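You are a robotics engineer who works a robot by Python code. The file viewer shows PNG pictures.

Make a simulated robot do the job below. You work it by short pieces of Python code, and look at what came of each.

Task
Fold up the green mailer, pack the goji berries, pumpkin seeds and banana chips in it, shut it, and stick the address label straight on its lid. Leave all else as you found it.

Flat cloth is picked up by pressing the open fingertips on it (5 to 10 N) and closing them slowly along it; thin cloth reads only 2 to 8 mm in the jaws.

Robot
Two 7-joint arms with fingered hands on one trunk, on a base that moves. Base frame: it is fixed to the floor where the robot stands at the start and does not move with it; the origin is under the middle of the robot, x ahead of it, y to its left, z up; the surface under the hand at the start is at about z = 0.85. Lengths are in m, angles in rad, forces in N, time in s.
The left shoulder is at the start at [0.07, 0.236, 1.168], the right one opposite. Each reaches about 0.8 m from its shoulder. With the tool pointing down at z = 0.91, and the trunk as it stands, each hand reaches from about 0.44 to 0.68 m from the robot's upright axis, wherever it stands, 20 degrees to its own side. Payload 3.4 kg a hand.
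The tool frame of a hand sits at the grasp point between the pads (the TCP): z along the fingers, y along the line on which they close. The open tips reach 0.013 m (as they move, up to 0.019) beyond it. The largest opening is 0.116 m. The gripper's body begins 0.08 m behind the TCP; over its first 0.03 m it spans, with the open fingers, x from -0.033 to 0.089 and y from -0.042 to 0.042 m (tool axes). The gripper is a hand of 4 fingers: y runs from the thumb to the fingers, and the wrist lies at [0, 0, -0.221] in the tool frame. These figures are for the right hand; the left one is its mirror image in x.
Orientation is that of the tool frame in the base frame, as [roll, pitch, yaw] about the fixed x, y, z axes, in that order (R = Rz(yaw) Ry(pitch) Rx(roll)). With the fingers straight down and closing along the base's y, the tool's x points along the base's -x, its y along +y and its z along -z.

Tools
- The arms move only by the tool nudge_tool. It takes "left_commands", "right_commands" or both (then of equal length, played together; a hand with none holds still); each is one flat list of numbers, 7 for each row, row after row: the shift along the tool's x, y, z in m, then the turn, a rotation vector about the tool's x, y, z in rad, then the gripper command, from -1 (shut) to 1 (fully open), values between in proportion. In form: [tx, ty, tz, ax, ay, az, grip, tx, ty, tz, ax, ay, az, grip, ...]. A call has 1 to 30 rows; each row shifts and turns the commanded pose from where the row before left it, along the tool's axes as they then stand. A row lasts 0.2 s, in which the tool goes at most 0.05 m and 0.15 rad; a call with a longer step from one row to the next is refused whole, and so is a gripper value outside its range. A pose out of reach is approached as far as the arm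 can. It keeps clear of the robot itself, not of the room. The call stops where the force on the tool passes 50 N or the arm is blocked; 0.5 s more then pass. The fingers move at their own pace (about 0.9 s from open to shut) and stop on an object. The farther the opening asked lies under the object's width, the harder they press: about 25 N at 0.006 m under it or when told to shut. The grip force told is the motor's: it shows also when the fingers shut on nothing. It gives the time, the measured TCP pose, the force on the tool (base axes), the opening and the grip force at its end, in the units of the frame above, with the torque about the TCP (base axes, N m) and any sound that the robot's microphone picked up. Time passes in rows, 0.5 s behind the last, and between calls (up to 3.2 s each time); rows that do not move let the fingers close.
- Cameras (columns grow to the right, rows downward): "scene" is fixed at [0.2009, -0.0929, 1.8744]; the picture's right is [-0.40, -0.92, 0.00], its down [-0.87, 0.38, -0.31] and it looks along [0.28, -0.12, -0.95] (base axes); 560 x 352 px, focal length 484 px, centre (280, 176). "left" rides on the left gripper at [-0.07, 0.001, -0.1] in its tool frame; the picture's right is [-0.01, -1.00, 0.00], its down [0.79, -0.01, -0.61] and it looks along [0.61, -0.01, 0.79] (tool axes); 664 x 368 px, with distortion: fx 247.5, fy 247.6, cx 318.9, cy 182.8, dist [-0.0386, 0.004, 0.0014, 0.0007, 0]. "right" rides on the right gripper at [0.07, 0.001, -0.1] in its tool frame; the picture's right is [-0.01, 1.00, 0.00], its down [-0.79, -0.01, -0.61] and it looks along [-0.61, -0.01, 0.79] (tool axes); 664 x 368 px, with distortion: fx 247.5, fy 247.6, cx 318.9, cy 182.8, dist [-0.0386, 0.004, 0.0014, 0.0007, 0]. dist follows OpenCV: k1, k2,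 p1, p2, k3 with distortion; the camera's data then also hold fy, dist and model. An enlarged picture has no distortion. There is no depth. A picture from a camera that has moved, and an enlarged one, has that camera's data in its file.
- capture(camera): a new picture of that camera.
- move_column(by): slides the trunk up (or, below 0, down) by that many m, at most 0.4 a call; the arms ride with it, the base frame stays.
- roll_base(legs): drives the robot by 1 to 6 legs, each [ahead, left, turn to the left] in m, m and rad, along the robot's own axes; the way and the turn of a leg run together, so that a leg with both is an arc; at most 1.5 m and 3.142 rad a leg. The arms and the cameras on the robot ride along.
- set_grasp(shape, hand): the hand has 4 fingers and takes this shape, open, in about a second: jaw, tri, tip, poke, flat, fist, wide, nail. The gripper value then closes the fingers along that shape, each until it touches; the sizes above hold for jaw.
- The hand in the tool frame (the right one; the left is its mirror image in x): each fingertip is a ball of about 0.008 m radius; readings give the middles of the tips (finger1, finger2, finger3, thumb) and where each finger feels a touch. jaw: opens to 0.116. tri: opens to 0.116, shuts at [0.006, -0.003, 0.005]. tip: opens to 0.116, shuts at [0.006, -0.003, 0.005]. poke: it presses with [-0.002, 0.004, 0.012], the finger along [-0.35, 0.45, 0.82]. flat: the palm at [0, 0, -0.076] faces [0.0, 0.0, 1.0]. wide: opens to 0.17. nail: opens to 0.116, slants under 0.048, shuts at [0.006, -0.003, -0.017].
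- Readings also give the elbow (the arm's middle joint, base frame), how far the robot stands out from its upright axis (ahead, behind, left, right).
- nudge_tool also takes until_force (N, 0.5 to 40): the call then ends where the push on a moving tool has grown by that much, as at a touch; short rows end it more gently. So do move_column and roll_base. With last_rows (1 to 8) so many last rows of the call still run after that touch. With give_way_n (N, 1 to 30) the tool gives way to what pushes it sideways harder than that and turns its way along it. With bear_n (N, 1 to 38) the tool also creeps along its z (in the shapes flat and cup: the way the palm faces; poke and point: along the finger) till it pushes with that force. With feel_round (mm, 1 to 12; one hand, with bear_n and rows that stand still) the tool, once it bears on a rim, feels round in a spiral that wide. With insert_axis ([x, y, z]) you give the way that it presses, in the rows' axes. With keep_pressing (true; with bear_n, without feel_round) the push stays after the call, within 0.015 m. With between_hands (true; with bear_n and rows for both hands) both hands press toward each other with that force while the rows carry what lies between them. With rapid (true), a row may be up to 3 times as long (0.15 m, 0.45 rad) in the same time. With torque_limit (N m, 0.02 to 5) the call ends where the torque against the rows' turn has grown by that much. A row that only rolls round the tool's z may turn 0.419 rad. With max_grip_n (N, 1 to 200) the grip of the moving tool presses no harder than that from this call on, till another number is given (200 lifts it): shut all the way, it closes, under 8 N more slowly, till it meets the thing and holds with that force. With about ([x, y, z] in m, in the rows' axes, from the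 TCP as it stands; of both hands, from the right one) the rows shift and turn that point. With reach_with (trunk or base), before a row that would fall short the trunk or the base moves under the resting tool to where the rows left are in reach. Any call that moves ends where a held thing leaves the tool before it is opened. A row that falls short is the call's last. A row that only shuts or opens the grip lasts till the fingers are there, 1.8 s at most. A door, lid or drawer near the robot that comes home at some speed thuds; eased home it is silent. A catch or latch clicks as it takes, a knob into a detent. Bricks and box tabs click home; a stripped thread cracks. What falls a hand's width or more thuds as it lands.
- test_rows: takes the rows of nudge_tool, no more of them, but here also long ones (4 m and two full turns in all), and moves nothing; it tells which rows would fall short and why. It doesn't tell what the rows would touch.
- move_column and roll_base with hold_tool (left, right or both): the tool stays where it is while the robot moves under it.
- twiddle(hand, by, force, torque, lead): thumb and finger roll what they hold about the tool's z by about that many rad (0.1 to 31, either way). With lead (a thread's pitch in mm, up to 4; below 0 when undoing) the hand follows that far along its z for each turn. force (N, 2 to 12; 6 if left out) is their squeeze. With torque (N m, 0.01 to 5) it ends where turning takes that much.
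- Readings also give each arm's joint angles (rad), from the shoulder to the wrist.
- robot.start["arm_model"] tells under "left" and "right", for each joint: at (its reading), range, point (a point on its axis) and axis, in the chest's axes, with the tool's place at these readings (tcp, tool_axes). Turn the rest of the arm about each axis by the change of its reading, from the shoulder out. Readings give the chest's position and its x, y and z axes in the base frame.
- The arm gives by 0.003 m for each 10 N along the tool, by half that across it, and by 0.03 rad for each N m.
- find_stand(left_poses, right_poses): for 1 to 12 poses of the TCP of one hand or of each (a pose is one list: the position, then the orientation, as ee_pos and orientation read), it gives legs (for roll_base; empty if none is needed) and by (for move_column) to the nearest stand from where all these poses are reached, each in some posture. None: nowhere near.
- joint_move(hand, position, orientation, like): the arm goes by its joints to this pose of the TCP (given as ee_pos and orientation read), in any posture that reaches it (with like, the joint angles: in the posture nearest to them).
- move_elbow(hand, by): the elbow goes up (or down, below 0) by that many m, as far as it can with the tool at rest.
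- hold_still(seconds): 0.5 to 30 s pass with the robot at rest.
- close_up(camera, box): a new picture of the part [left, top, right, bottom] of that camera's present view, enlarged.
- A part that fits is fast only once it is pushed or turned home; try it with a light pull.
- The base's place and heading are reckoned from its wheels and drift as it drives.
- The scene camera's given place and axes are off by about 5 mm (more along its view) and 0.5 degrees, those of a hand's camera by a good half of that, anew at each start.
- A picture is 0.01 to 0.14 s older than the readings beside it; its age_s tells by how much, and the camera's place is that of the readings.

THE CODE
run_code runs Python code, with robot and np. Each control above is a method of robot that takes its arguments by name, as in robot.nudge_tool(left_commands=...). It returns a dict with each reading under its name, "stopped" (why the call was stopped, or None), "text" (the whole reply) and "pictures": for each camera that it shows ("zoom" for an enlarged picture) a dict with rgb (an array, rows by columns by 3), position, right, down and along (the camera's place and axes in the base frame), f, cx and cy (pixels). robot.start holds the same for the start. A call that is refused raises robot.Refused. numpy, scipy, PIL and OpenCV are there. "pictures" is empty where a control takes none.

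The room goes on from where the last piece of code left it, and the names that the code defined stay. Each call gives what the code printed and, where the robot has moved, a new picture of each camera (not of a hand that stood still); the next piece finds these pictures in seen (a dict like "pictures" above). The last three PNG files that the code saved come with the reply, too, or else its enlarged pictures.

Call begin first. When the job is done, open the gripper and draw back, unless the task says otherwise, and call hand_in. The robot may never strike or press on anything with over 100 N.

Request:
begin()

```text
The code runs in /workdir/runs/start0.
time: 0.0
left_ee_pos: [0.4086, -0.0401, 1.1013]
left_orientation: [3.14, 0.0, -3.142]
left_wrist_force: [-0.4, 0.3, 0.6]
left_torque: [0.0, -0.01, 0.0]
left_opening: 0.1159
left_gripper_force: 0.0
left_shape: jaw
left_fingertips: [[-0.0189, 0.0666, 0.0053], [0.0193, 0.0658, 0.0049], [0.0186, -0.0662, 0.0048], [-0.0186, -0.0653, 0.005]]
left_joint angles: [1.799, 0.133, -1.337, 1.499, -1.358, 1.843, -0.15]
left_elbow: [0.3361, 0.2459, 1.2369]
right_ee_pos: [0.3263, -0.3731, 1.1233]
right_orientation: [3.14, -0.003, -3.141]
right_wrist_force: [-0.5, -0.8, -0.8]
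right_torque: [0.02, 0.0, 0.02]
right_opening: 0.1158
right_gripper_force: 0.1
right_shape: jaw
right_fingertips: [[0.0191, 0.0659, 0.0056], [-0.0188, 0.0659, 0.0044], [-0.0193, -0.0652, 0.005], [0.0198, -0.0662, 0.0048]]
right_joint angles: [0.433, 2.082, -0.058, 2.103, -0.96, 1.667, 2.004]
right_elbow: [0.0409, -0.4785, 1.2979]
trunk travel left (down, up): [-0.675, 0.265]
robot x, y, heading: [0.0006, 0.0003, -0.007]
stands out: [0.505, 0.263, 0.306, 0.553]
chest position: [0.0024, -0.0016, 1.1692]
chest axes: [[1.0, 0.0, -0.0021], [0.0, 1.0, 0.0015], [0.0021, -0.0015, 1.0]]
at 0 s; pictures: scene, right, left
```

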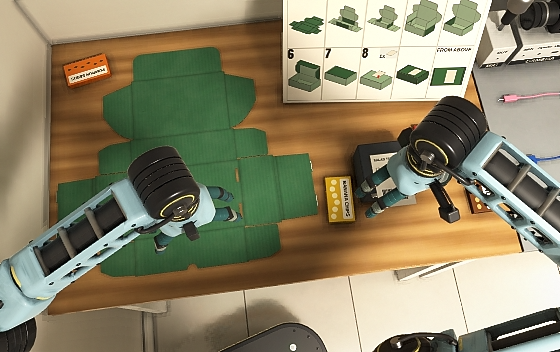

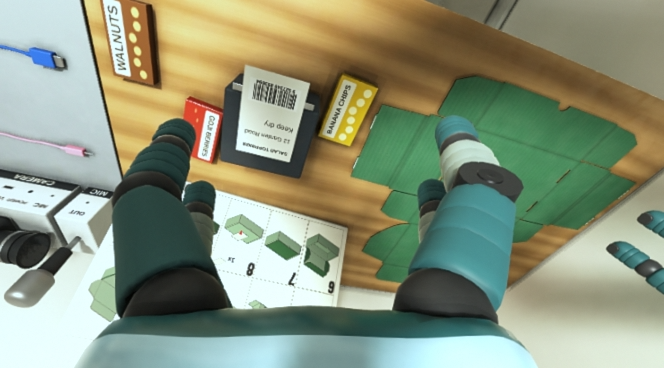

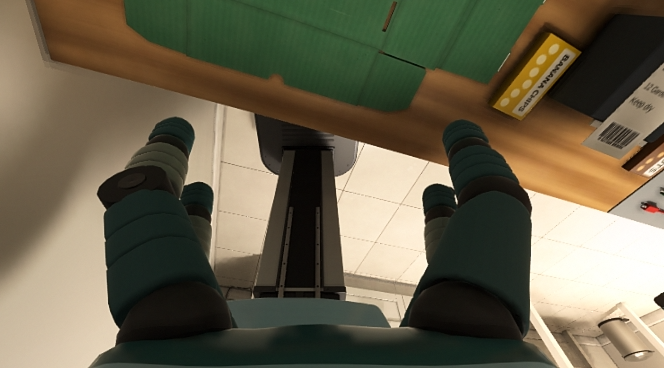

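```python
import json
print({k:(v if k not in('pictures','arm_model','text') else '...') for k,v in robot.start.items()})
print(robot.start['arm_model'])
for c,p in robot.start['pictures'].items():
    print(c,{k:v for k,v in p.items() if k!='rgb'})
r=robot.close_up(camera='scene',box=[275,0,495,110])
print(r['text'])
```

```text
{'stopped': None, 'text': '...', 'time': 0.0, 'left_ee_pos': [0.4086, -0.0401, 1.1013], 'left_orientation': [3.14, 0.0, -3.142], 'left_wrist_force': [-0.4, 0.3, 0.6], 'left_torque': [0.0, -0.01, 0.0], 'left_opening': 0.1159, 'left_gripper_force': 0.0, 'left_shape': 'jaw', 'left_fingertips': [[-0.0189, 0.0666, 0.0053], [0.0193, 0.0658, 0.0049], [0.0186, -0.0662, 0.0048], [-0.0186, -0.0653, 0.005]], 'left_joint angles': [1.799, 0.133, -1.337, 1.499, -1.358, 1.843, -0.15], 'left_elbow': [0.3361, 0.2459, 1.2369], 'right_ee_pos': [0.3263, -0.3731, 1.1233], 'right_orientation': [3.14, -0.003, -3.141], 'right_wrist_force': [-0.5, -0.8, -0.8], 'right_torque': [0.02, 0.0, 0.02], 'right_opening': 0.1158, 'right_gripper_force': 0.1, 'right_shape': 'jaw', 'right_fingertips': [[0.0191, 0.0659, 0.0056], [-0.0188, 0.0659, 0.0044], [-0.0193, -0.0652, 0.005], [0.0198, -0.0662, 0.0048]], 'right_joint angles': [0.433, 2.082, -0.058, 2.103, -0.96, 1.667, 2.004], 'right_elbow': [0.0409, -0.4785, 1.2979], 'trunk travel left (down, up)': [-0.675, 0.265], 'robot x, y, heading': [0.0006, 0.0003, -0.007], 'stands out': [0.505, 0.263, 0.306, 0.553], 'chest position': [0.0024, -0.0016, 1.1692], 'chest axes': [[1.0, 0.0, -0.0021], [0.0, 1.0, 0.0015], [0.0021, -0.0015, 1.0]], 'pictures': '...', 'arm_model': '...'}
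{'left': {'at': [1.79909, 0.13299, -1.33727, 1.49854, -1.35717, 1.84377, -0.14923], 'range': [[-1.15192, 2.96706], [-0.40143, 2.56563], [-2.56563, 2.56563], [0.03491, 2.51327], [-2.86234, 2.86234], [-2.00713, 2.00713], [-3.00197, 3.00197]], 'point': [[0.0676, 0.1709, 0.0], [0.0676, 0.2378, -0.0001], [0.1467, 0.2487, 0.0184], [0.3336, 0.2466, 0.0691], [0.3748, 0.1599, 0.1014], [0.4042, -0.0365, 0.1575], [0.4044, -0.0366, 0.1025]], 'axis': [[0.0, -1.0, 0.0015], [-0.2283, 0.0015, 0.9736], [-0.965, -0.133, -0.2261], [0.252, -0.2307, -0.9398], [-0.1422, 0.9518, -0.2718], [0.9889, 0.1486, 0.003], [-0.0034, 0.0019, 1.0]], 'slides': [False, False, False, False, False, False, False], 'tcp': [0.4049, -0.0369, -0.0639], 'tool_axes': [[-1.0, 0.0001, -0.0034], [0.0001, 1.0, -0.0019], [0.0034, -0.0019, -1.0]]}, 'right': {'at': [0.43267, 2.08148, -0.05794, 2.10242, -0.95976, 1.66731, 2.00277], 'range': [[-1.15192, 2.96706], [-0.40143, 2.56563], [-2.56563, 2.56563], [0.03491, 2.51327], [-2.86234, 2.86234], [-2.00713, 2.00713], [-3.00197, 3.00197]], 'point': [[0.0676, -0.1674, 0.0005], [0.0676, -0.2343, 0.0006], [0.0507, -0.3059, 0.0371], [0.0378, -0.4736, 0.1329], [0.1339, -0.4549, 0.1589], [0.3203, -0.3687, 0.179], [0.3204, -0.3688, 0.124]], 'axis': [[0.0, -1.0, 0.0015], [-0.907, -0.0006, -0.4212], [-0.2059, -0.8717, 0.4447], [-0.3143, 0.4892, 0.8135], [0.9032, 0.4179, 0.0976], [-0.4197, 0.9077, -0.0028], [0.0023, -0.0021, -1.0]], 'slides': [False, False, False, False, False, False, False], 'tcp': [0.3208, -0.3691, -0.0424], 'tool_axes': [[-1.0, -0.0011, -0.0023], [-0.0011, 1.0, -0.0021], [0.0023, -0.0021, -1.0]]}}
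scene {'position': array([ 0.2009, -0.0929,  1.8744]), 'right': array([-0.3983, -0.9172,  0.    ]), 'down': array([-0.8733,  0.3792, -0.306 ]), 'along': array([ 0.2806, -0.1219, -0.952 ]), 'f': 483.6, 'cx': 280.0, 'cy': 176.0, 'age_s': 0.064}
right {'position': array([ 0.256 , -0.3706,  1.2219]), 'right': array([7.9e-03, 1.0e+00, 9.0e-04]), 'down': array([ 0.7964, -0.0068,  0.6048]), 'along': array([ 0.6048, -0.0041, -0.7964]), 'f': 247.5, 'cx': 318.9, 'cy': 182.8, 'fy': 247.6, 'dist': array([-0.0386,  0.004 ,  0.0014,  0.0007,  0.    ]), 'model': 'radial', 'age_s': 0.028}
left {'position': array([ 0.4787, -0.0393,  1.2025]), 'right': array([ 9.5e-03, -1.0e+00, -2.0e-04]), 'down': array([-0.7948, -0.0076,  0.6069]), 'along': array([-0.6069, -0.0056, -0.7948]), 'f': 247.5, 'cx': 318.9, 'cy': 182.8, 'fy': 247.6, 'dist': array([-0.0386,  0.004 ,  0.0014,  0.0007,  0.    ]), 'model': 'radial', 'age_s': 0.031}
2.55 times; it has an f, cx and cy of its own
at 0 s; pictures: 002_zoom.png
```

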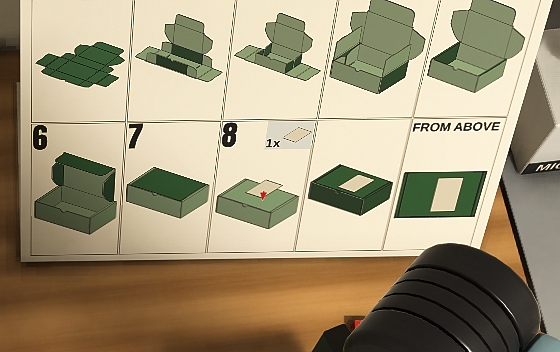

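```python
from PIL import Image
import cv2
def save(rgb,name,s=1):
    im=Image.fromarray(np.asarray(rgb).astype(np.uint8))
    if s!=1: im=im.resize((int(im.width*s),int(im.height*s)),Image.LANCZOS)
    im.save(name)
def zoom(cam,box,name=None,s=1):
    r=robot.close_up(camera=cam,box=list(box)); p=r['pictures']['zoom']
    if name: save(p['rgb'],name,s)
    return p
zoom('scene',[283,0,376,58],'a.png',2)
zoom('scene',[365,0,458,58],'b.png',2)
zoom('scene',[410,0,503,58],'c.png',2)
```

```text
at 0 s; pictures: a.png, b.png, c.png
```

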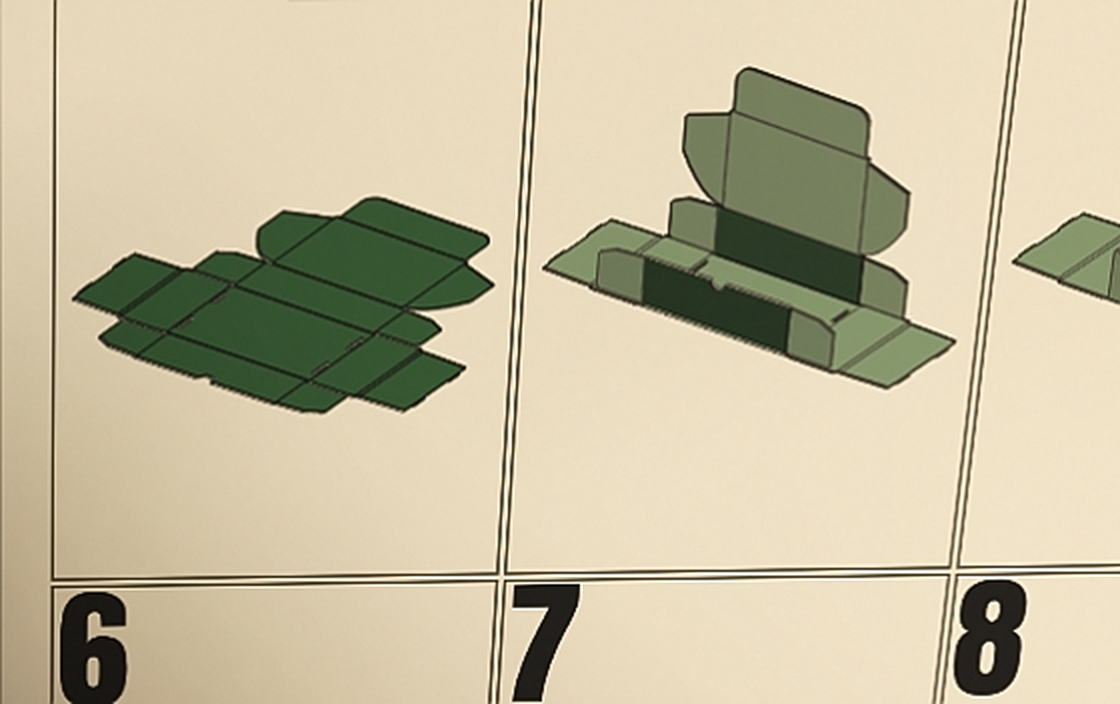

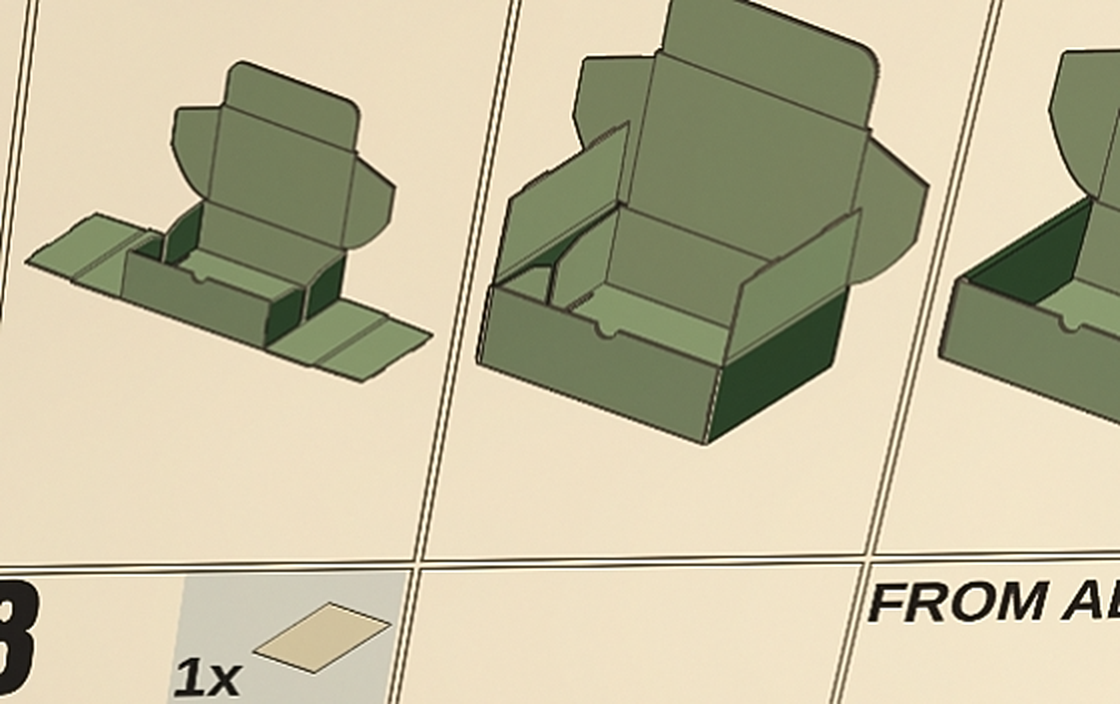

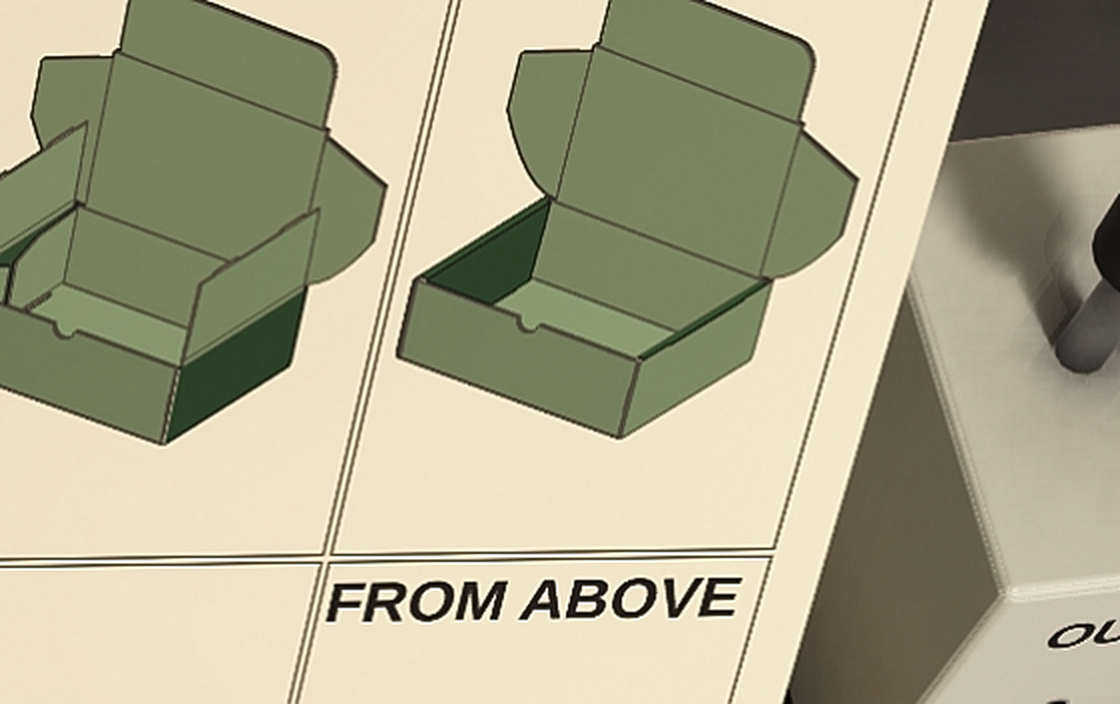

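```python
zoom('scene',[283,44,376,102],'a.png',2)
zoom('scene',[355,44,448,102],'b.png',2)
zoom('scene',[390,44,483,102],'c.png',2)
```

```text
at 0 s; pictures: a.png, b.png, c.png
```

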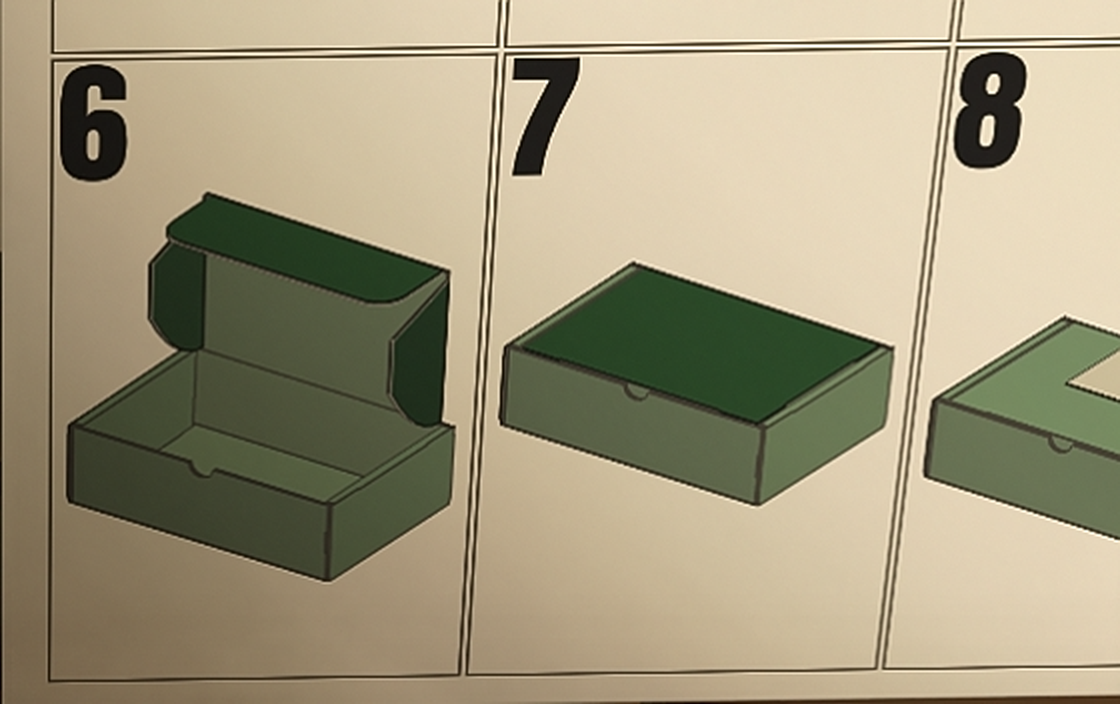

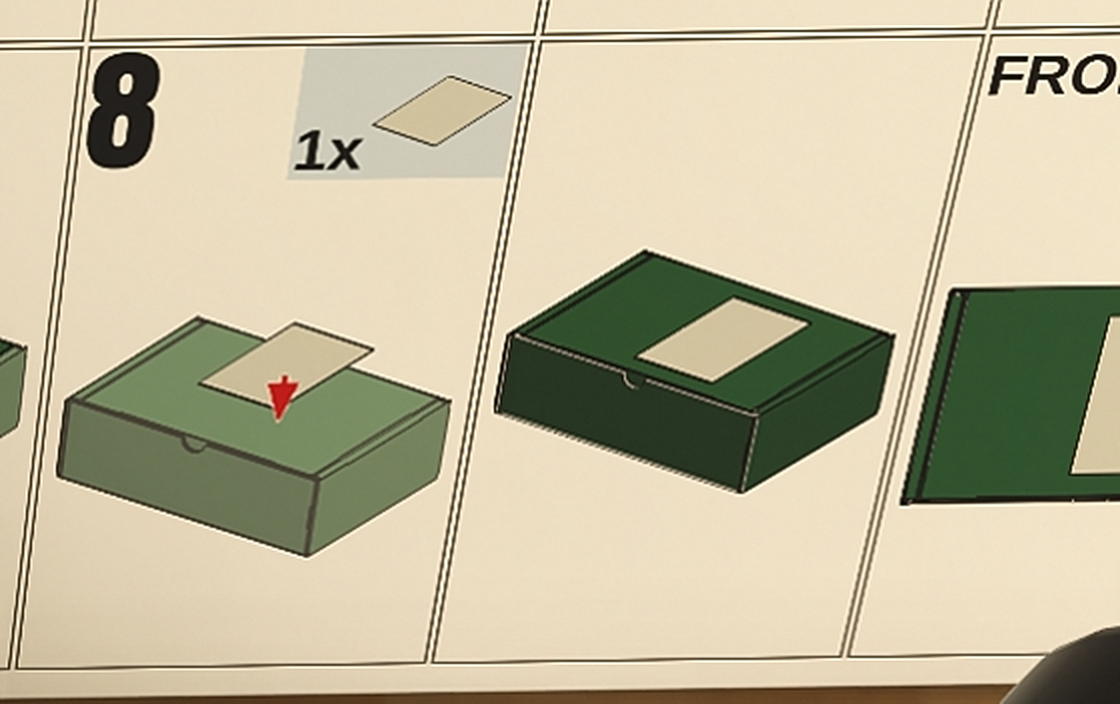

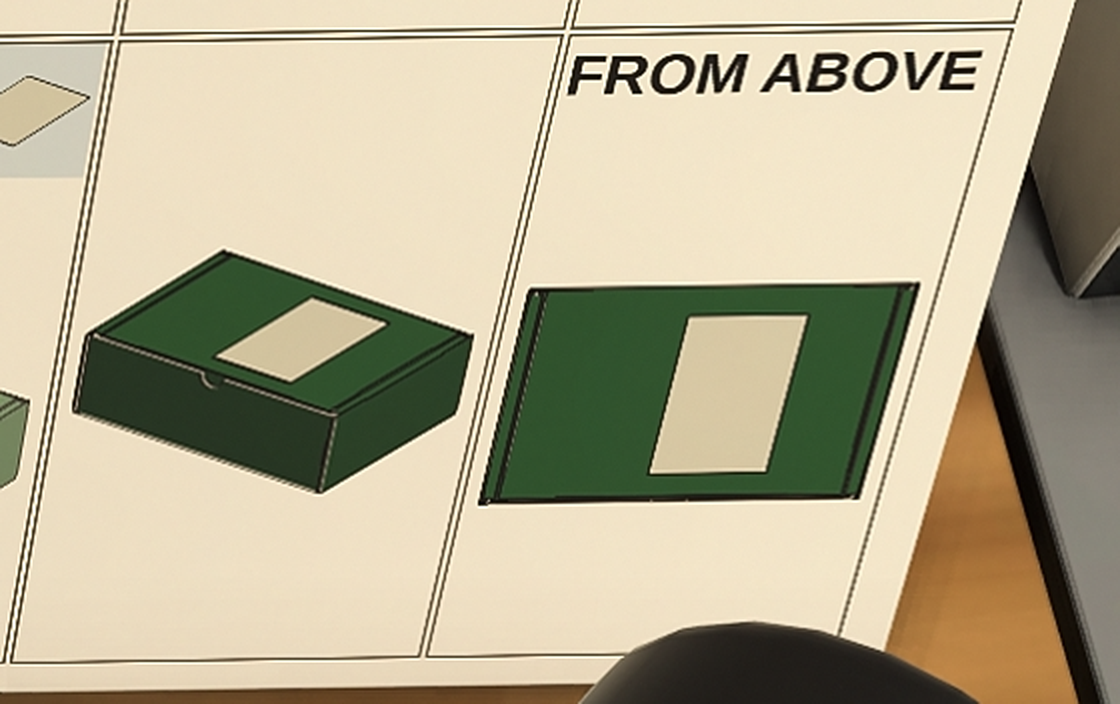

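```python
from scipy.spatial.transform import Rotation as Rot
np.set_printoptions(precision=4,suppress=True,linewidth=150)
def ray(p,u,v):
    if 'dist' in p and p.get('dist') is not None and np.any(p['dist']):
        K=np.array([[p['f'],0,p['cx']],[0,p.get('fy',p['f']),p['cy']],[0,0,1]])
        x,y=cv2.undistortPoints(np.array([[[u,v]]],float),K,np.array(p['dist']))[0,0]
    else:
        x=(u-p['cx'])/p['f'];y=(v-p['cy'])/p.get('fy',p['f'])
    d=p['along']+x*p['right']+y*p['down']
    return np.array(p['position']),d/np.linalg.norm(d)
def onz(p,u,v,z=0.85):
    o,d=ray(p,u,v); return o+d*(z-o[2])/d[2]
def proj(p,P):
    P=np.atleast_2d(np.array(P,float))-p['position']
    c=np.stack([P@p['right'],P@p['down'],P@p['along']],1)
    x=c[:,0]/c[:,2];y=c[:,1]/c[:,2]
    if 'dist' in p and p.get('dist') is not None:
        k1,k2,p1,p2,k3=p['dist'];r2=x*x+y*y;rad=1+k1*r2+k2*r2*r2+k3*r2**3
        x,y=x*rad+2*p1*x*y+p2*(r2+2*x*x),y*rad+p1*(r2+2*y*y)+2*p2*x*y
    return np.stack([p['cx']+p['f']*x,p['cy']+p.get('fy',p['f'])*y],1)
def tri(obs):
    A=np.zeros((3,3));b=np.zeros(3)
    for p,u,v in obs:
        o,d=ray(p,u,v);M=np.eye(3)-np.outer(d,d);A+=M;b+=M@o
    X=np.linalg.solve(A,b)
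    return X,[float(np.linalg.norm(np.cross(X-ray(p,u,v)[0],ray(p,u,v)[1]))) for p,u,v in obs]
S0=robot.start['pictures']['scene']
for n,uv in dict(tFL=(49,314),tFR=(520,249),tBL=(52,44),tB=(280,20),pumpkin=(87,71),banana=(340,198),lidL=(133,53),lidR=(218,47),sideR1=(310,154),sideR2=(318,214),fr=(278,257),fl=(108,277),sheetL=(283,102),sheetR=(470,100)).items():
    print(n,onz(S0,*uv))
```

```text
tFL [0.4194 0.3254 0.85  ]
tFR [ 0.1507 -0.6264  0.85  ]
tBL [1.0345 0.1513 0.85  ]
tB [ 0.876  -0.3861  0.85  ]
pumpkin [0.9287 0.0943 0.85  ]
banana [ 0.4039 -0.3246  0.85  ]
lidL [ 0.9319 -0.0221  0.85  ]
lidR [ 0.8654 -0.217   0.85  ]
sideR1 [ 0.5237 -0.307   0.85  ]
sideR2 [ 0.3905 -0.2652  0.85  ]
fr [ 0.3397 -0.1486  0.85  ]
fl [0.4428 0.193  0.85  ]
sheetL [ 0.6669 -0.303   0.85  ]
sheetR [ 0.4971 -0.707   0.85  ]
at 0 s; pictures: none, as the robot has not moved
```

```python
ST=dict(robot.start)
GR={'left':1.0,'right':1.0}
def upd(r):
    global ST
    for k,v in r.items():
        if k not in('pictures',): ST[k]=v
    return r
def pose(h):
    return np.array(ST[h+'_ee_pos']),Rot.from_euler('xyz',ST[h+'_orientation']).as_matrix()
def eul(R): return Rot.from_matrix(R).as_euler('xyz').tolist()
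def g_of(w): return float(np.clip(w/0.116*2-1,-1,1))
def seg(p0,R0,p1,R1,step=0.03,astep=0.12,n=None):
    rv=Rot.from_matrix(R0.T@R1).as_rotvec()
    if n is None: n=max(1,int(np.ceil(max(np.linalg.norm(p1-p0)/step,np.linalg.norm(rv)/astep))))
    return [(p0+(p1-p0)*i/n,R0@Rot.from_rotvec(rv*i/n).as_matrix()) for i in range(1,n+1)]
def rows_from(p0,R0,poses,grips):
    out=[]
    if np.isscalar(grips): grips=[grips]*len(poses)
    for (p,R),g in zip(poses,grips):
        out+=list(R0.T@(p-p0))+list(Rot.from_matrix(R0.T@R).as_rotvec())+[g]
        p0,R0=p,R
    return [float(x) for x in out]
def brief(r,hs=('left','right')):
    s='t=%.1f stop=%s'%(r['time'],r['stopped'])
    for h in hs:
        s+='\n %s p=%s o=%s F=%s open=%.4f gf=%.1f'%(h,r[h+'_ee_pos'],r[h+'_orientation'],r[h+'_wrist_force'],r[h+'_opening'],r[h+'_gripper_force'])
    for k in r:
        if 'sound' in k or 'touch' in k or 'heard' in k: s+='\n %s: %s'%(k,r[k])
    print(s)
def Rdown(yaw):
    # fingers down; tool y along the horizontal direction at angle yaw (base)
    y=np.array([np.cos(yaw),np.sin(yaw),0]);z=np.array([0,0,-1.]);return np.stack([np.cross(y,z),y,z],1)
pl,Rl=pose('left');pr,Rr=pose('right')
Pl=seg(pl,Rl,np.array([0.27,0.33,1.2]),Rl,n=14);Pr=seg(pr,Rr,np.array([0.2,-0.55,1.2]),Rr,n=14)
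r=robot.test_rows(left_commands=rows_from(pl,Rl,Pl,1),right_commands=rows_from(pr,Rr,Pr,1));print(r['text'])
```

```text
left hand would fall short: row 13, 14 (row 13: joint 1, 6 at its end (1 is at the shoulder); short by 0.012 m and 0.0 rad; another posture of the arm reaches the last pose; with reach_with the robot looks for a place from which the rows are in reach)
left fingertips at the last pose, as now bent (base frame): [[0.289, 0.397, 1.196], [0.251, 0.397, 1.196], [0.251, 0.265, 1.196], [0.289, 0.265, 1.196]]
right fingertips at the last pose, as now bent (base frame): [[0.179, -0.482, 1.196], [0.217, -0.482, 1.196], [0.218, -0.614, 1.196], [0.18, -0.614, 1.196]]
at 0 s; pictures: scene
```

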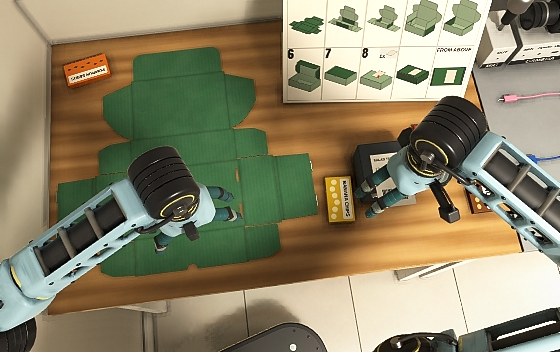

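```python
L0=robot.start['pictures']['left'];R0p=robot.start['pictures']['right']
for uv in [(220,110),(216,200),(212,260)]: print(onz(L0,*uv,0.0))
for uv in [(155,320),(158,345)]: print(onz(S0,*uv,0.0))
print(onz(L0,45,60,0.85),onz(L0,600,210,0.85))
zoom('scene',[0,176,280,352],'a.png',2)
zoom('scene',[0,0,280,176],'b.png',2)
save(L0['rgb'],'c.png',2)
```

```text
[0.0173 0.4549 0.    ]
[-0.5862  0.6204  0.    ]
[-1.2367  0.8147  0.    ]
[0.4228 0.317  0.    ]
[0.3352 0.3355 0.    ]
[0.4159 0.3313 0.85  ] [ 0.1462 -0.6189  0.85  ]
at 0 s; pictures: a.png, b.png, c.png
```

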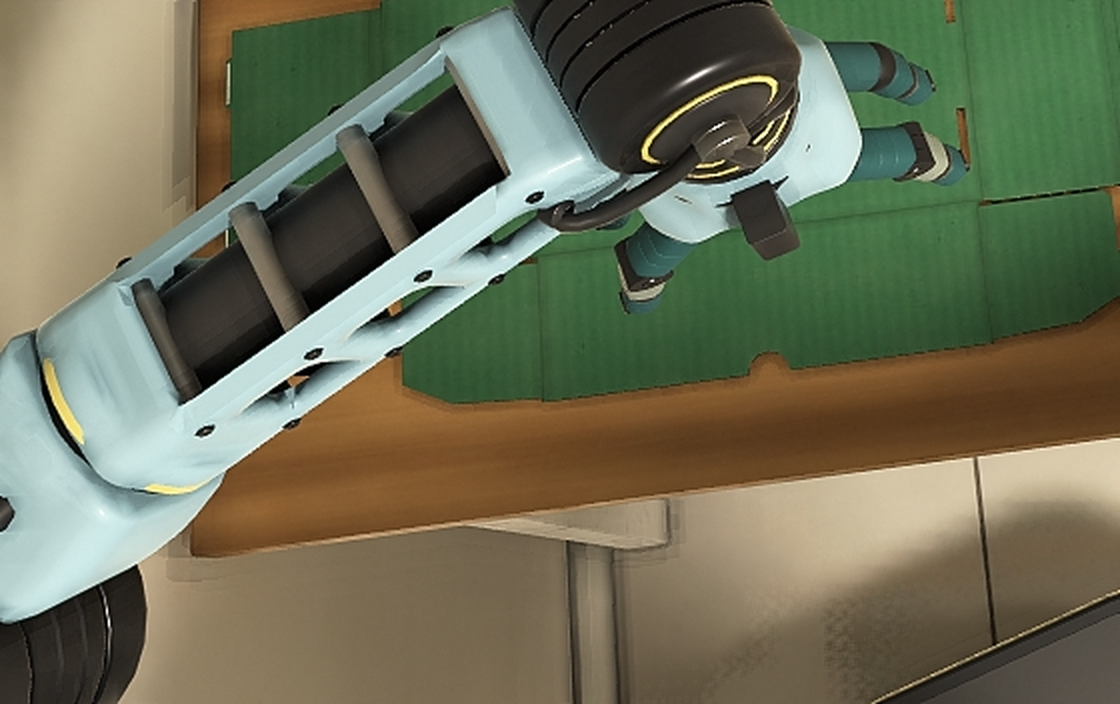

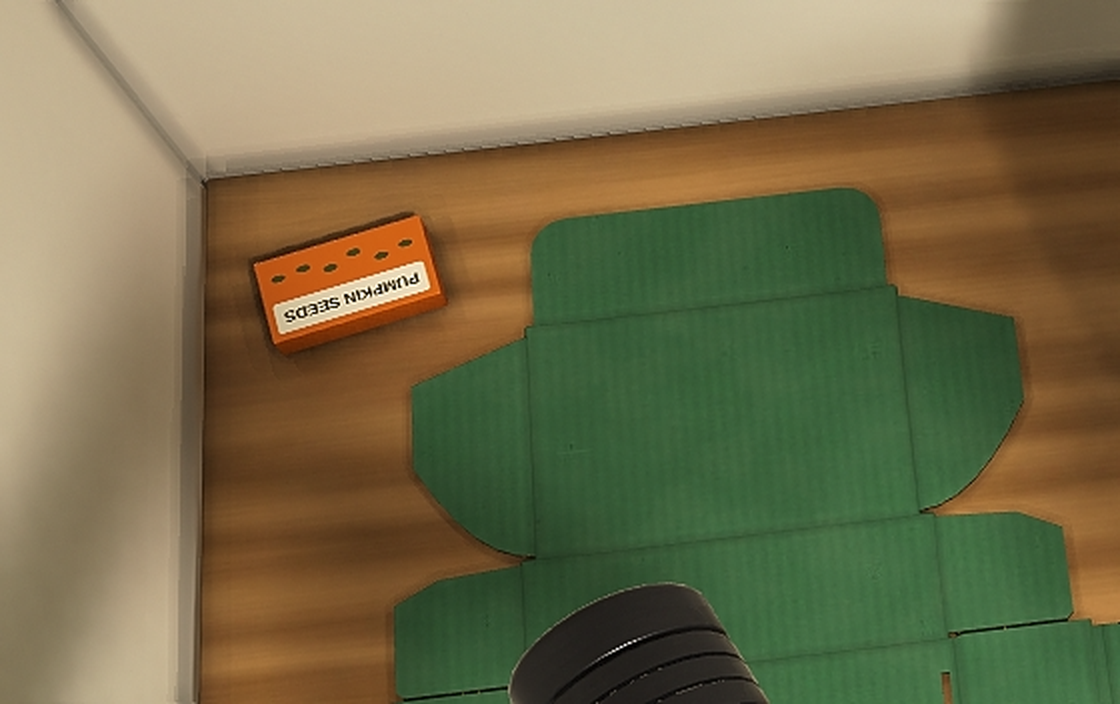

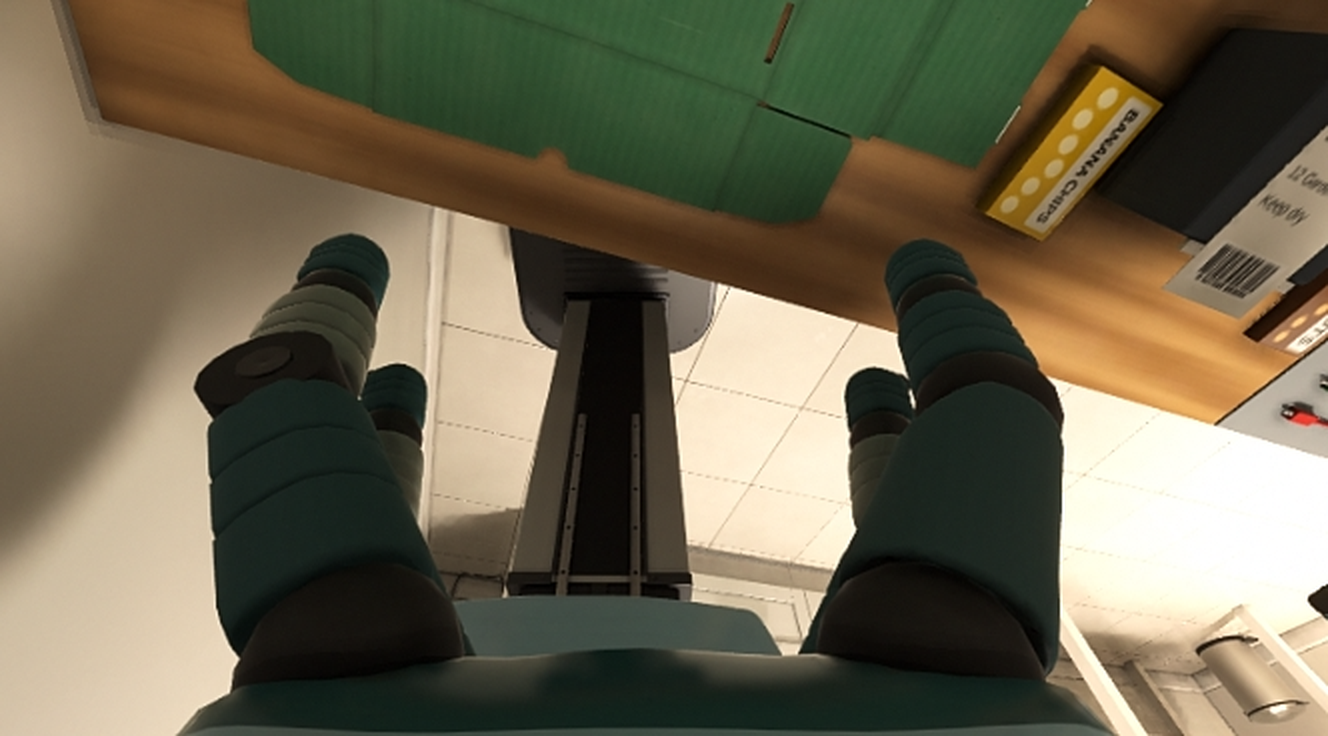

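```python
r=upd(robot.roll_base(legs=[[-0.25,0,0],[0,0,-0.267]]));print(r['text'])
```

```text
time: 2.8
left_ee_pos: [0.1392, -0.1469, 1.1024]
left_orientation: [3.14, -0.002, 2.875]
left_wrist_force: [-0.4, -0.1, -0.5]
left_torque: [-0.02, 0.0, -0.02]
left_opening: 0.1159
left_gripper_force: 0.1
left_shape: jaw
left_fingertips: [[-0.0189, 0.0666, 0.0053], [0.0193, 0.0658, 0.0049], [0.0186, -0.0662, 0.0048], [-0.0186, -0.0653, 0.005]]
left_joint angles: [1.799, 0.133, -1.337, 1.496, -1.356, 1.845, -0.15]
left_elbow: [0.144, 0.1466, 1.2367]
right_ee_pos: [-0.0304, -0.4448, 1.1237]
right_orientation: [3.139, -0.004, 2.876]
right_wrist_force: [0.3, 0.1, -0.3]
right_torque: [0.0, 0.02, -0.01]
right_opening: 0.1158
right_gripper_force: 0.1
right_shape: jaw
right_fingertips: [[0.0191, 0.0659, 0.0056], [-0.0188, 0.0659, 0.0044], [-0.0193, -0.0652, 0.005], [0.0198, -0.0662, 0.0048]]
right_joint angles: [0.429, 2.082, -0.056, 2.101, -0.958, 1.667, 2.004]
right_elbow: [-0.3316, -0.4701, 1.3017]
trunk travel left (down, up): [-0.675, 0.265]
robot x, y, heading: [-0.2438, -0.0028, -0.263]
stands out: [0.505, 0.263, 0.306, 0.552]
chest position: [-0.244, -0.0026, 1.1679]
chest axes: [[0.9645, -0.264, -0.0021], [0.264, 0.9645, 0.0011], [0.0017, -0.0016, 1.0]]
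at 3 s; pictures: scene, right, left
```

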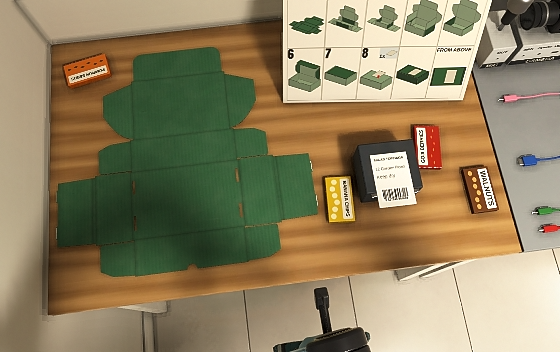

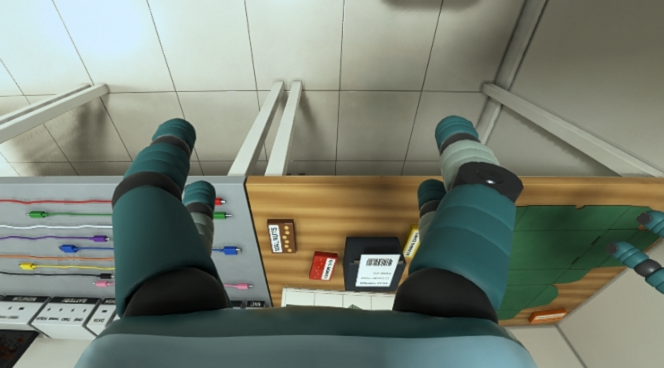

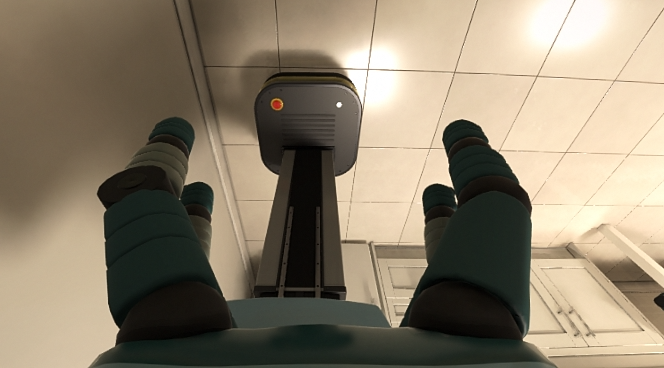

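```python
A0=np.radians(-15.7)
RW=Rot.from_euler('z',A0).as_matrix()   # table(W) -> base
def W(p): return RW.T@np.array(p,float)
def B(p): return RW@np.array(p,float)
def ortho(pics,X0,X1,Y0,Y1,z=0.85,res=0.0005,name=None,grid=0.05):
    # image: up=+X, left=+Y
    Xs=np.arange(X1,X0,-res);Ys=np.arange(Y1,Y0,-res)
    XX,YY=np.meshgrid(Xs,Ys,indexing='ij')
    P=np.stack([XX.ravel(),YY.ravel(),np.full(XX.size,z)],1)@RW.T
    out=np.zeros(XX.shape+(3,),np.uint8)
    for p in pics:
        uv=proj(p,P).reshape(XX.shape+(2,)).astype(np.float32)
        h,w=p['rgb'].shape[:2]
        m=(uv[...,0]>1)&(uv[...,0]<w-2)&(uv[...,1]>1)&(uv[...,1]<h-2)&(((P-p['position'])@p['along']).reshape(XX.shape)>0)
        im=cv2.remap(np.asarray(p['rgb']).astype(np.uint8),uv[...,0]-0.5,uv[...,1]-0.5,cv2.INTER_CUBIC)
        out[m]=im[m]
    if grid:
        for x in np.arange(np.ceil(X0/grid)*grid,X1,grid):
            i=int(round((X1-x)/res));cv2.line(out,(0,i),(12,i),(255,255,0),1);cv2.putText(out,'%.2f'%x,(14,i+4),0,0.4,(255,255,0),1)
            for y in np.arange(np.ceil(Y0/grid)*grid,Y1,grid):
                j=int(round((Y1-y)/res));cv2.drawMarker(out,(j,i),(255,255,0),cv2.MARKER_CROSS,5,1)
        for y in np.arange(np.ceil(Y0/grid)*grid,Y1,grid):
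            j=int(round((Y1-y)/res));cv2.line(out,(j,0),(j,12),(255,255,0),1);cv2.putText(out,'%.2f'%y,(j-14,24),0,0.4,(255,255,0),1)
    if name: save(out,name)
    return out
Z=[zoom('scene',[x,y,x+175,y+110]) for x in (30,170) for y in (30,120,210)]
o=ortho(Z,0.3,0.97,-0.2,0.45,res=0.0006,name='a.png')
Z2=[zoom('scene',[x,y,x+175,y+110]) for x in (290,380) for y in (80,170)]
o=ortho(Z2,0.3,0.7,-0.6,-0.12,res=0.0005,name='b.png')
```

```text
at 3 s; pictures: a.png, b.png
```

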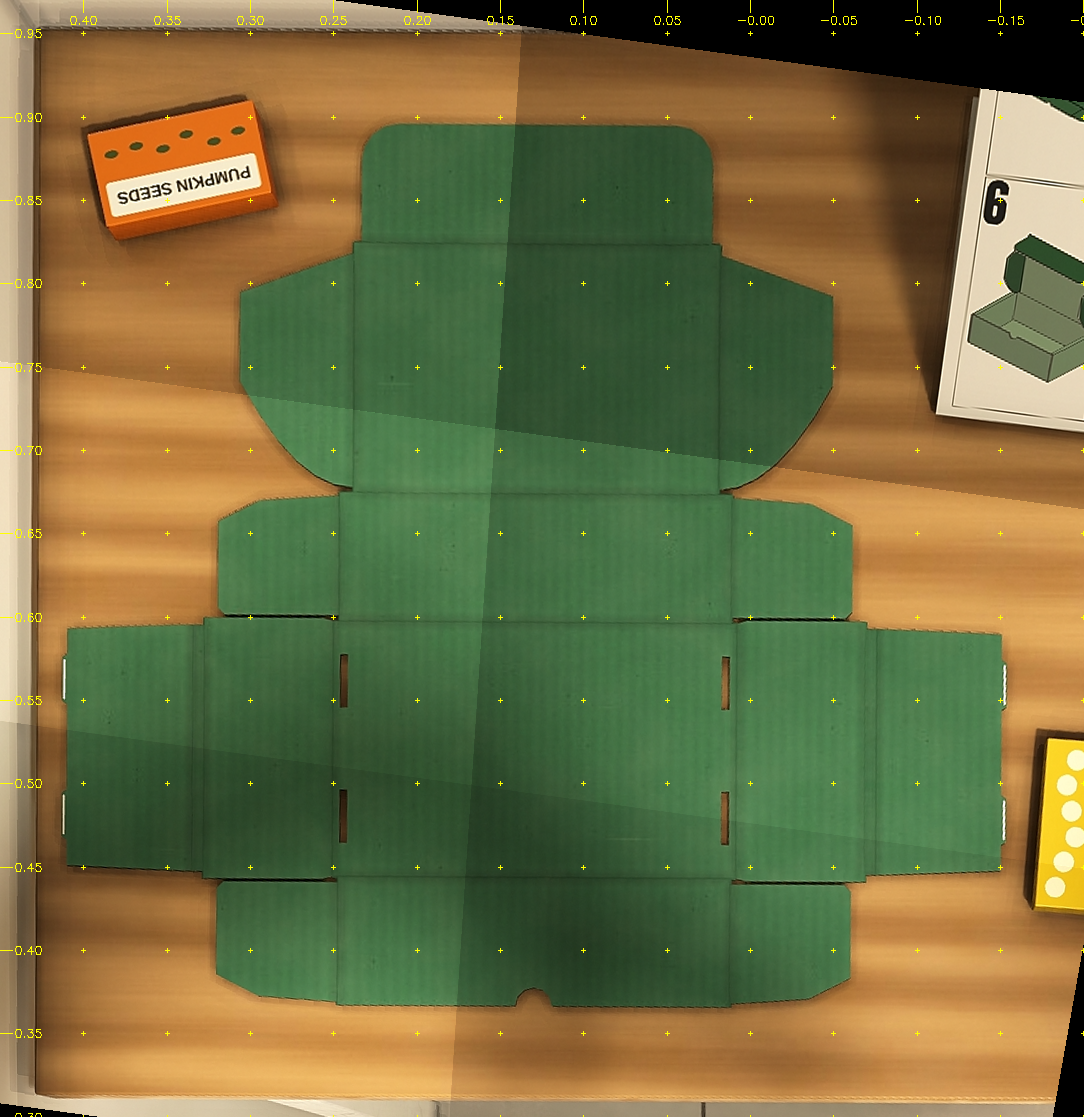

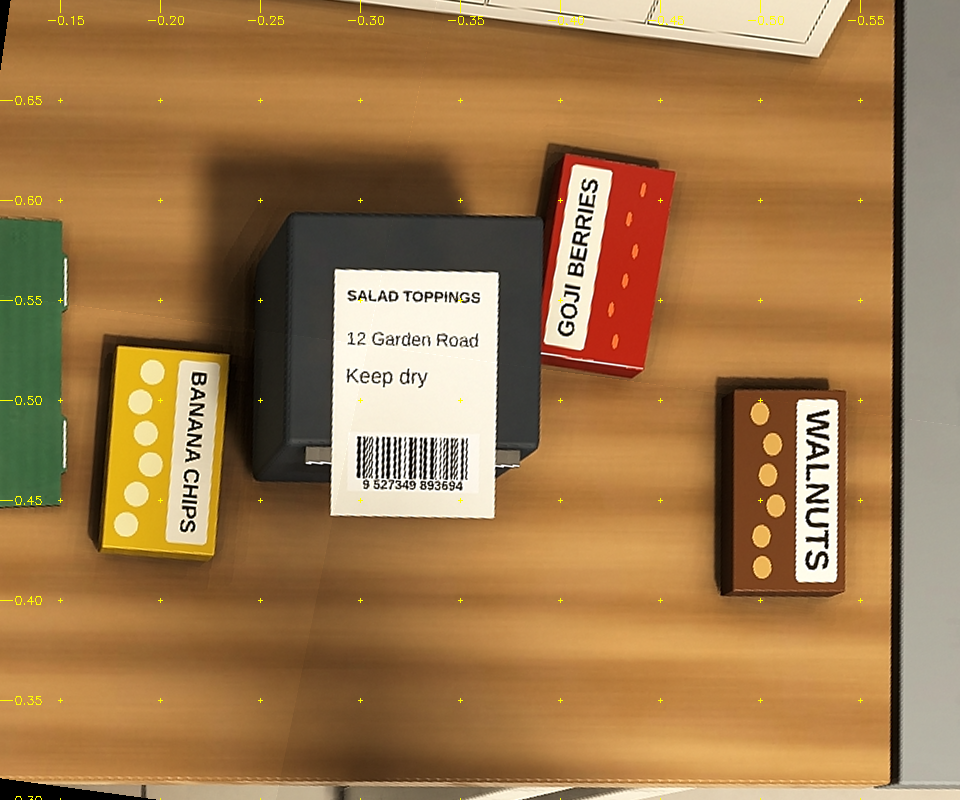

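```python
def still(h,g,n=1,**kw):
    GR[h]=g
    return upd(robot.nudge_tool(**{h+'_commands':[0,0,0,0,0,0,g]*n},**kw))
for sh in ['poke','flat','fist','tip','tri','nail']:
    r=upd(robot.set_grasp(shape=sh,hand='right'))
    print(sh,r['right_opening'],r['right_fingertips'])
    if sh in('poke','flat'):
        save(robot.capture(camera='right')['pictures']['right']['rgb'],sh+'.png')
for w in [0.08,0.06,0.048,0.04,0.03,0.02,0.01,0.0]:
    r=still('right',g_of(w));print(w,r['right_opening'],r['right_fingertips'])
r=still('right',g_of(0.04))
zoom('right',[180,60,480,260],'a.png',2)
```

```text
poke 0.0 [[0.0184, 0.0105, -0.0189], [-0.018, 0.0124, -0.0192], [-0.0183, -0.0121, -0.0187], [0.0025, 0.004, 0.0061]]
flat 0.0 [[0.0193, 0.0171, 0.0137], [-0.0191, 0.0105, 0.0125], [-0.0186, -0.0109, 0.0129], [0.0082, 0.0172, 0.0031]]
fist 0.0 [[0.0183, -0.0137, 0.0019], [-0.0193, 0.0036, 0.0107], [-0.0189, -0.0035, 0.0115], [0.0077, -0.0014, 0.006]]
tip 0.1158 [[0.0197, 0.047, 0.0108], [-0.0192, 0.0499, 0.0101], [-0.0192, -0.052, 0.0101], [0.0162, -0.0585, 0.0081]]
tri 0.1159 [[0.019, 0.0667, 0.0049], [-0.0194, 0.0663, 0.005], [-0.0195, -0.0662, 0.0056], [0.0185, -0.065, 0.005]]
nail 0.1159 [[0.019, 0.0667, 0.0049], [-0.0194, 0.0663, 0.005], [-0.0195, -0.0662, 0.0056], [0.0185, -0.065, 0.005]]
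0.08 0.0805 [[0.0191, 0.0479, 0.0056], [-0.019, 0.0482, 0.0051], [-0.0187, -0.0483, 0.0046], [0.0187, -0.0484, 0.0038]]
0.06 0.0605 [[0.0187, 0.0368, -0.0066], [-0.0193, 0.0384, -0.0057], [-0.0194, -0.038, -0.0068], [0.0188, -0.038, -0.0059]]
0.048 0.0486 [[0.0194, 0.0282, -0.0137], [-0.0188, 0.028, -0.0125], [-0.019, -0.0277, -0.0124], [0.0188, -0.0294, -0.0135]]
0.04 0.04 [[0.0188, 0.0256, -0.0157], [-0.019, 0.0264, -0.0161], [-0.0192, -0.0264, -0.0163], [0.0189, -0.0263, -0.0161]]
0.03 0.0305 [[0.0188, 0.0228, -0.0179], [-0.0189, 0.0226, -0.0175], [-0.019, -0.023, -0.0183], [0.0189, -0.0228, -0.0182]]
0.02 0.02 [[0.0191, 0.0176, -0.017], [-0.0188, 0.0182, -0.0179], [-0.0184, -0.0186, -0.0176], [0.0192, -0.0185, -0.0175]]
0.01 0.0095 [[0.0189, 0.0122, -0.0176], [-0.0193, 0.0131, -0.0176], [-0.0195, -0.0131, -0.0183], [0.0187, -0.0128, -0.017]]
0.0 0.0 [[0.0187, 0.0047, -0.0187], [-0.0191, 0.0054, -0.0185], [-0.0188, -0.0046, -0.0184], [0.0192, -0.0036, -0.0191]]
at 20 s; pictures: scene, right, poke.png, flat.png, a.png
```

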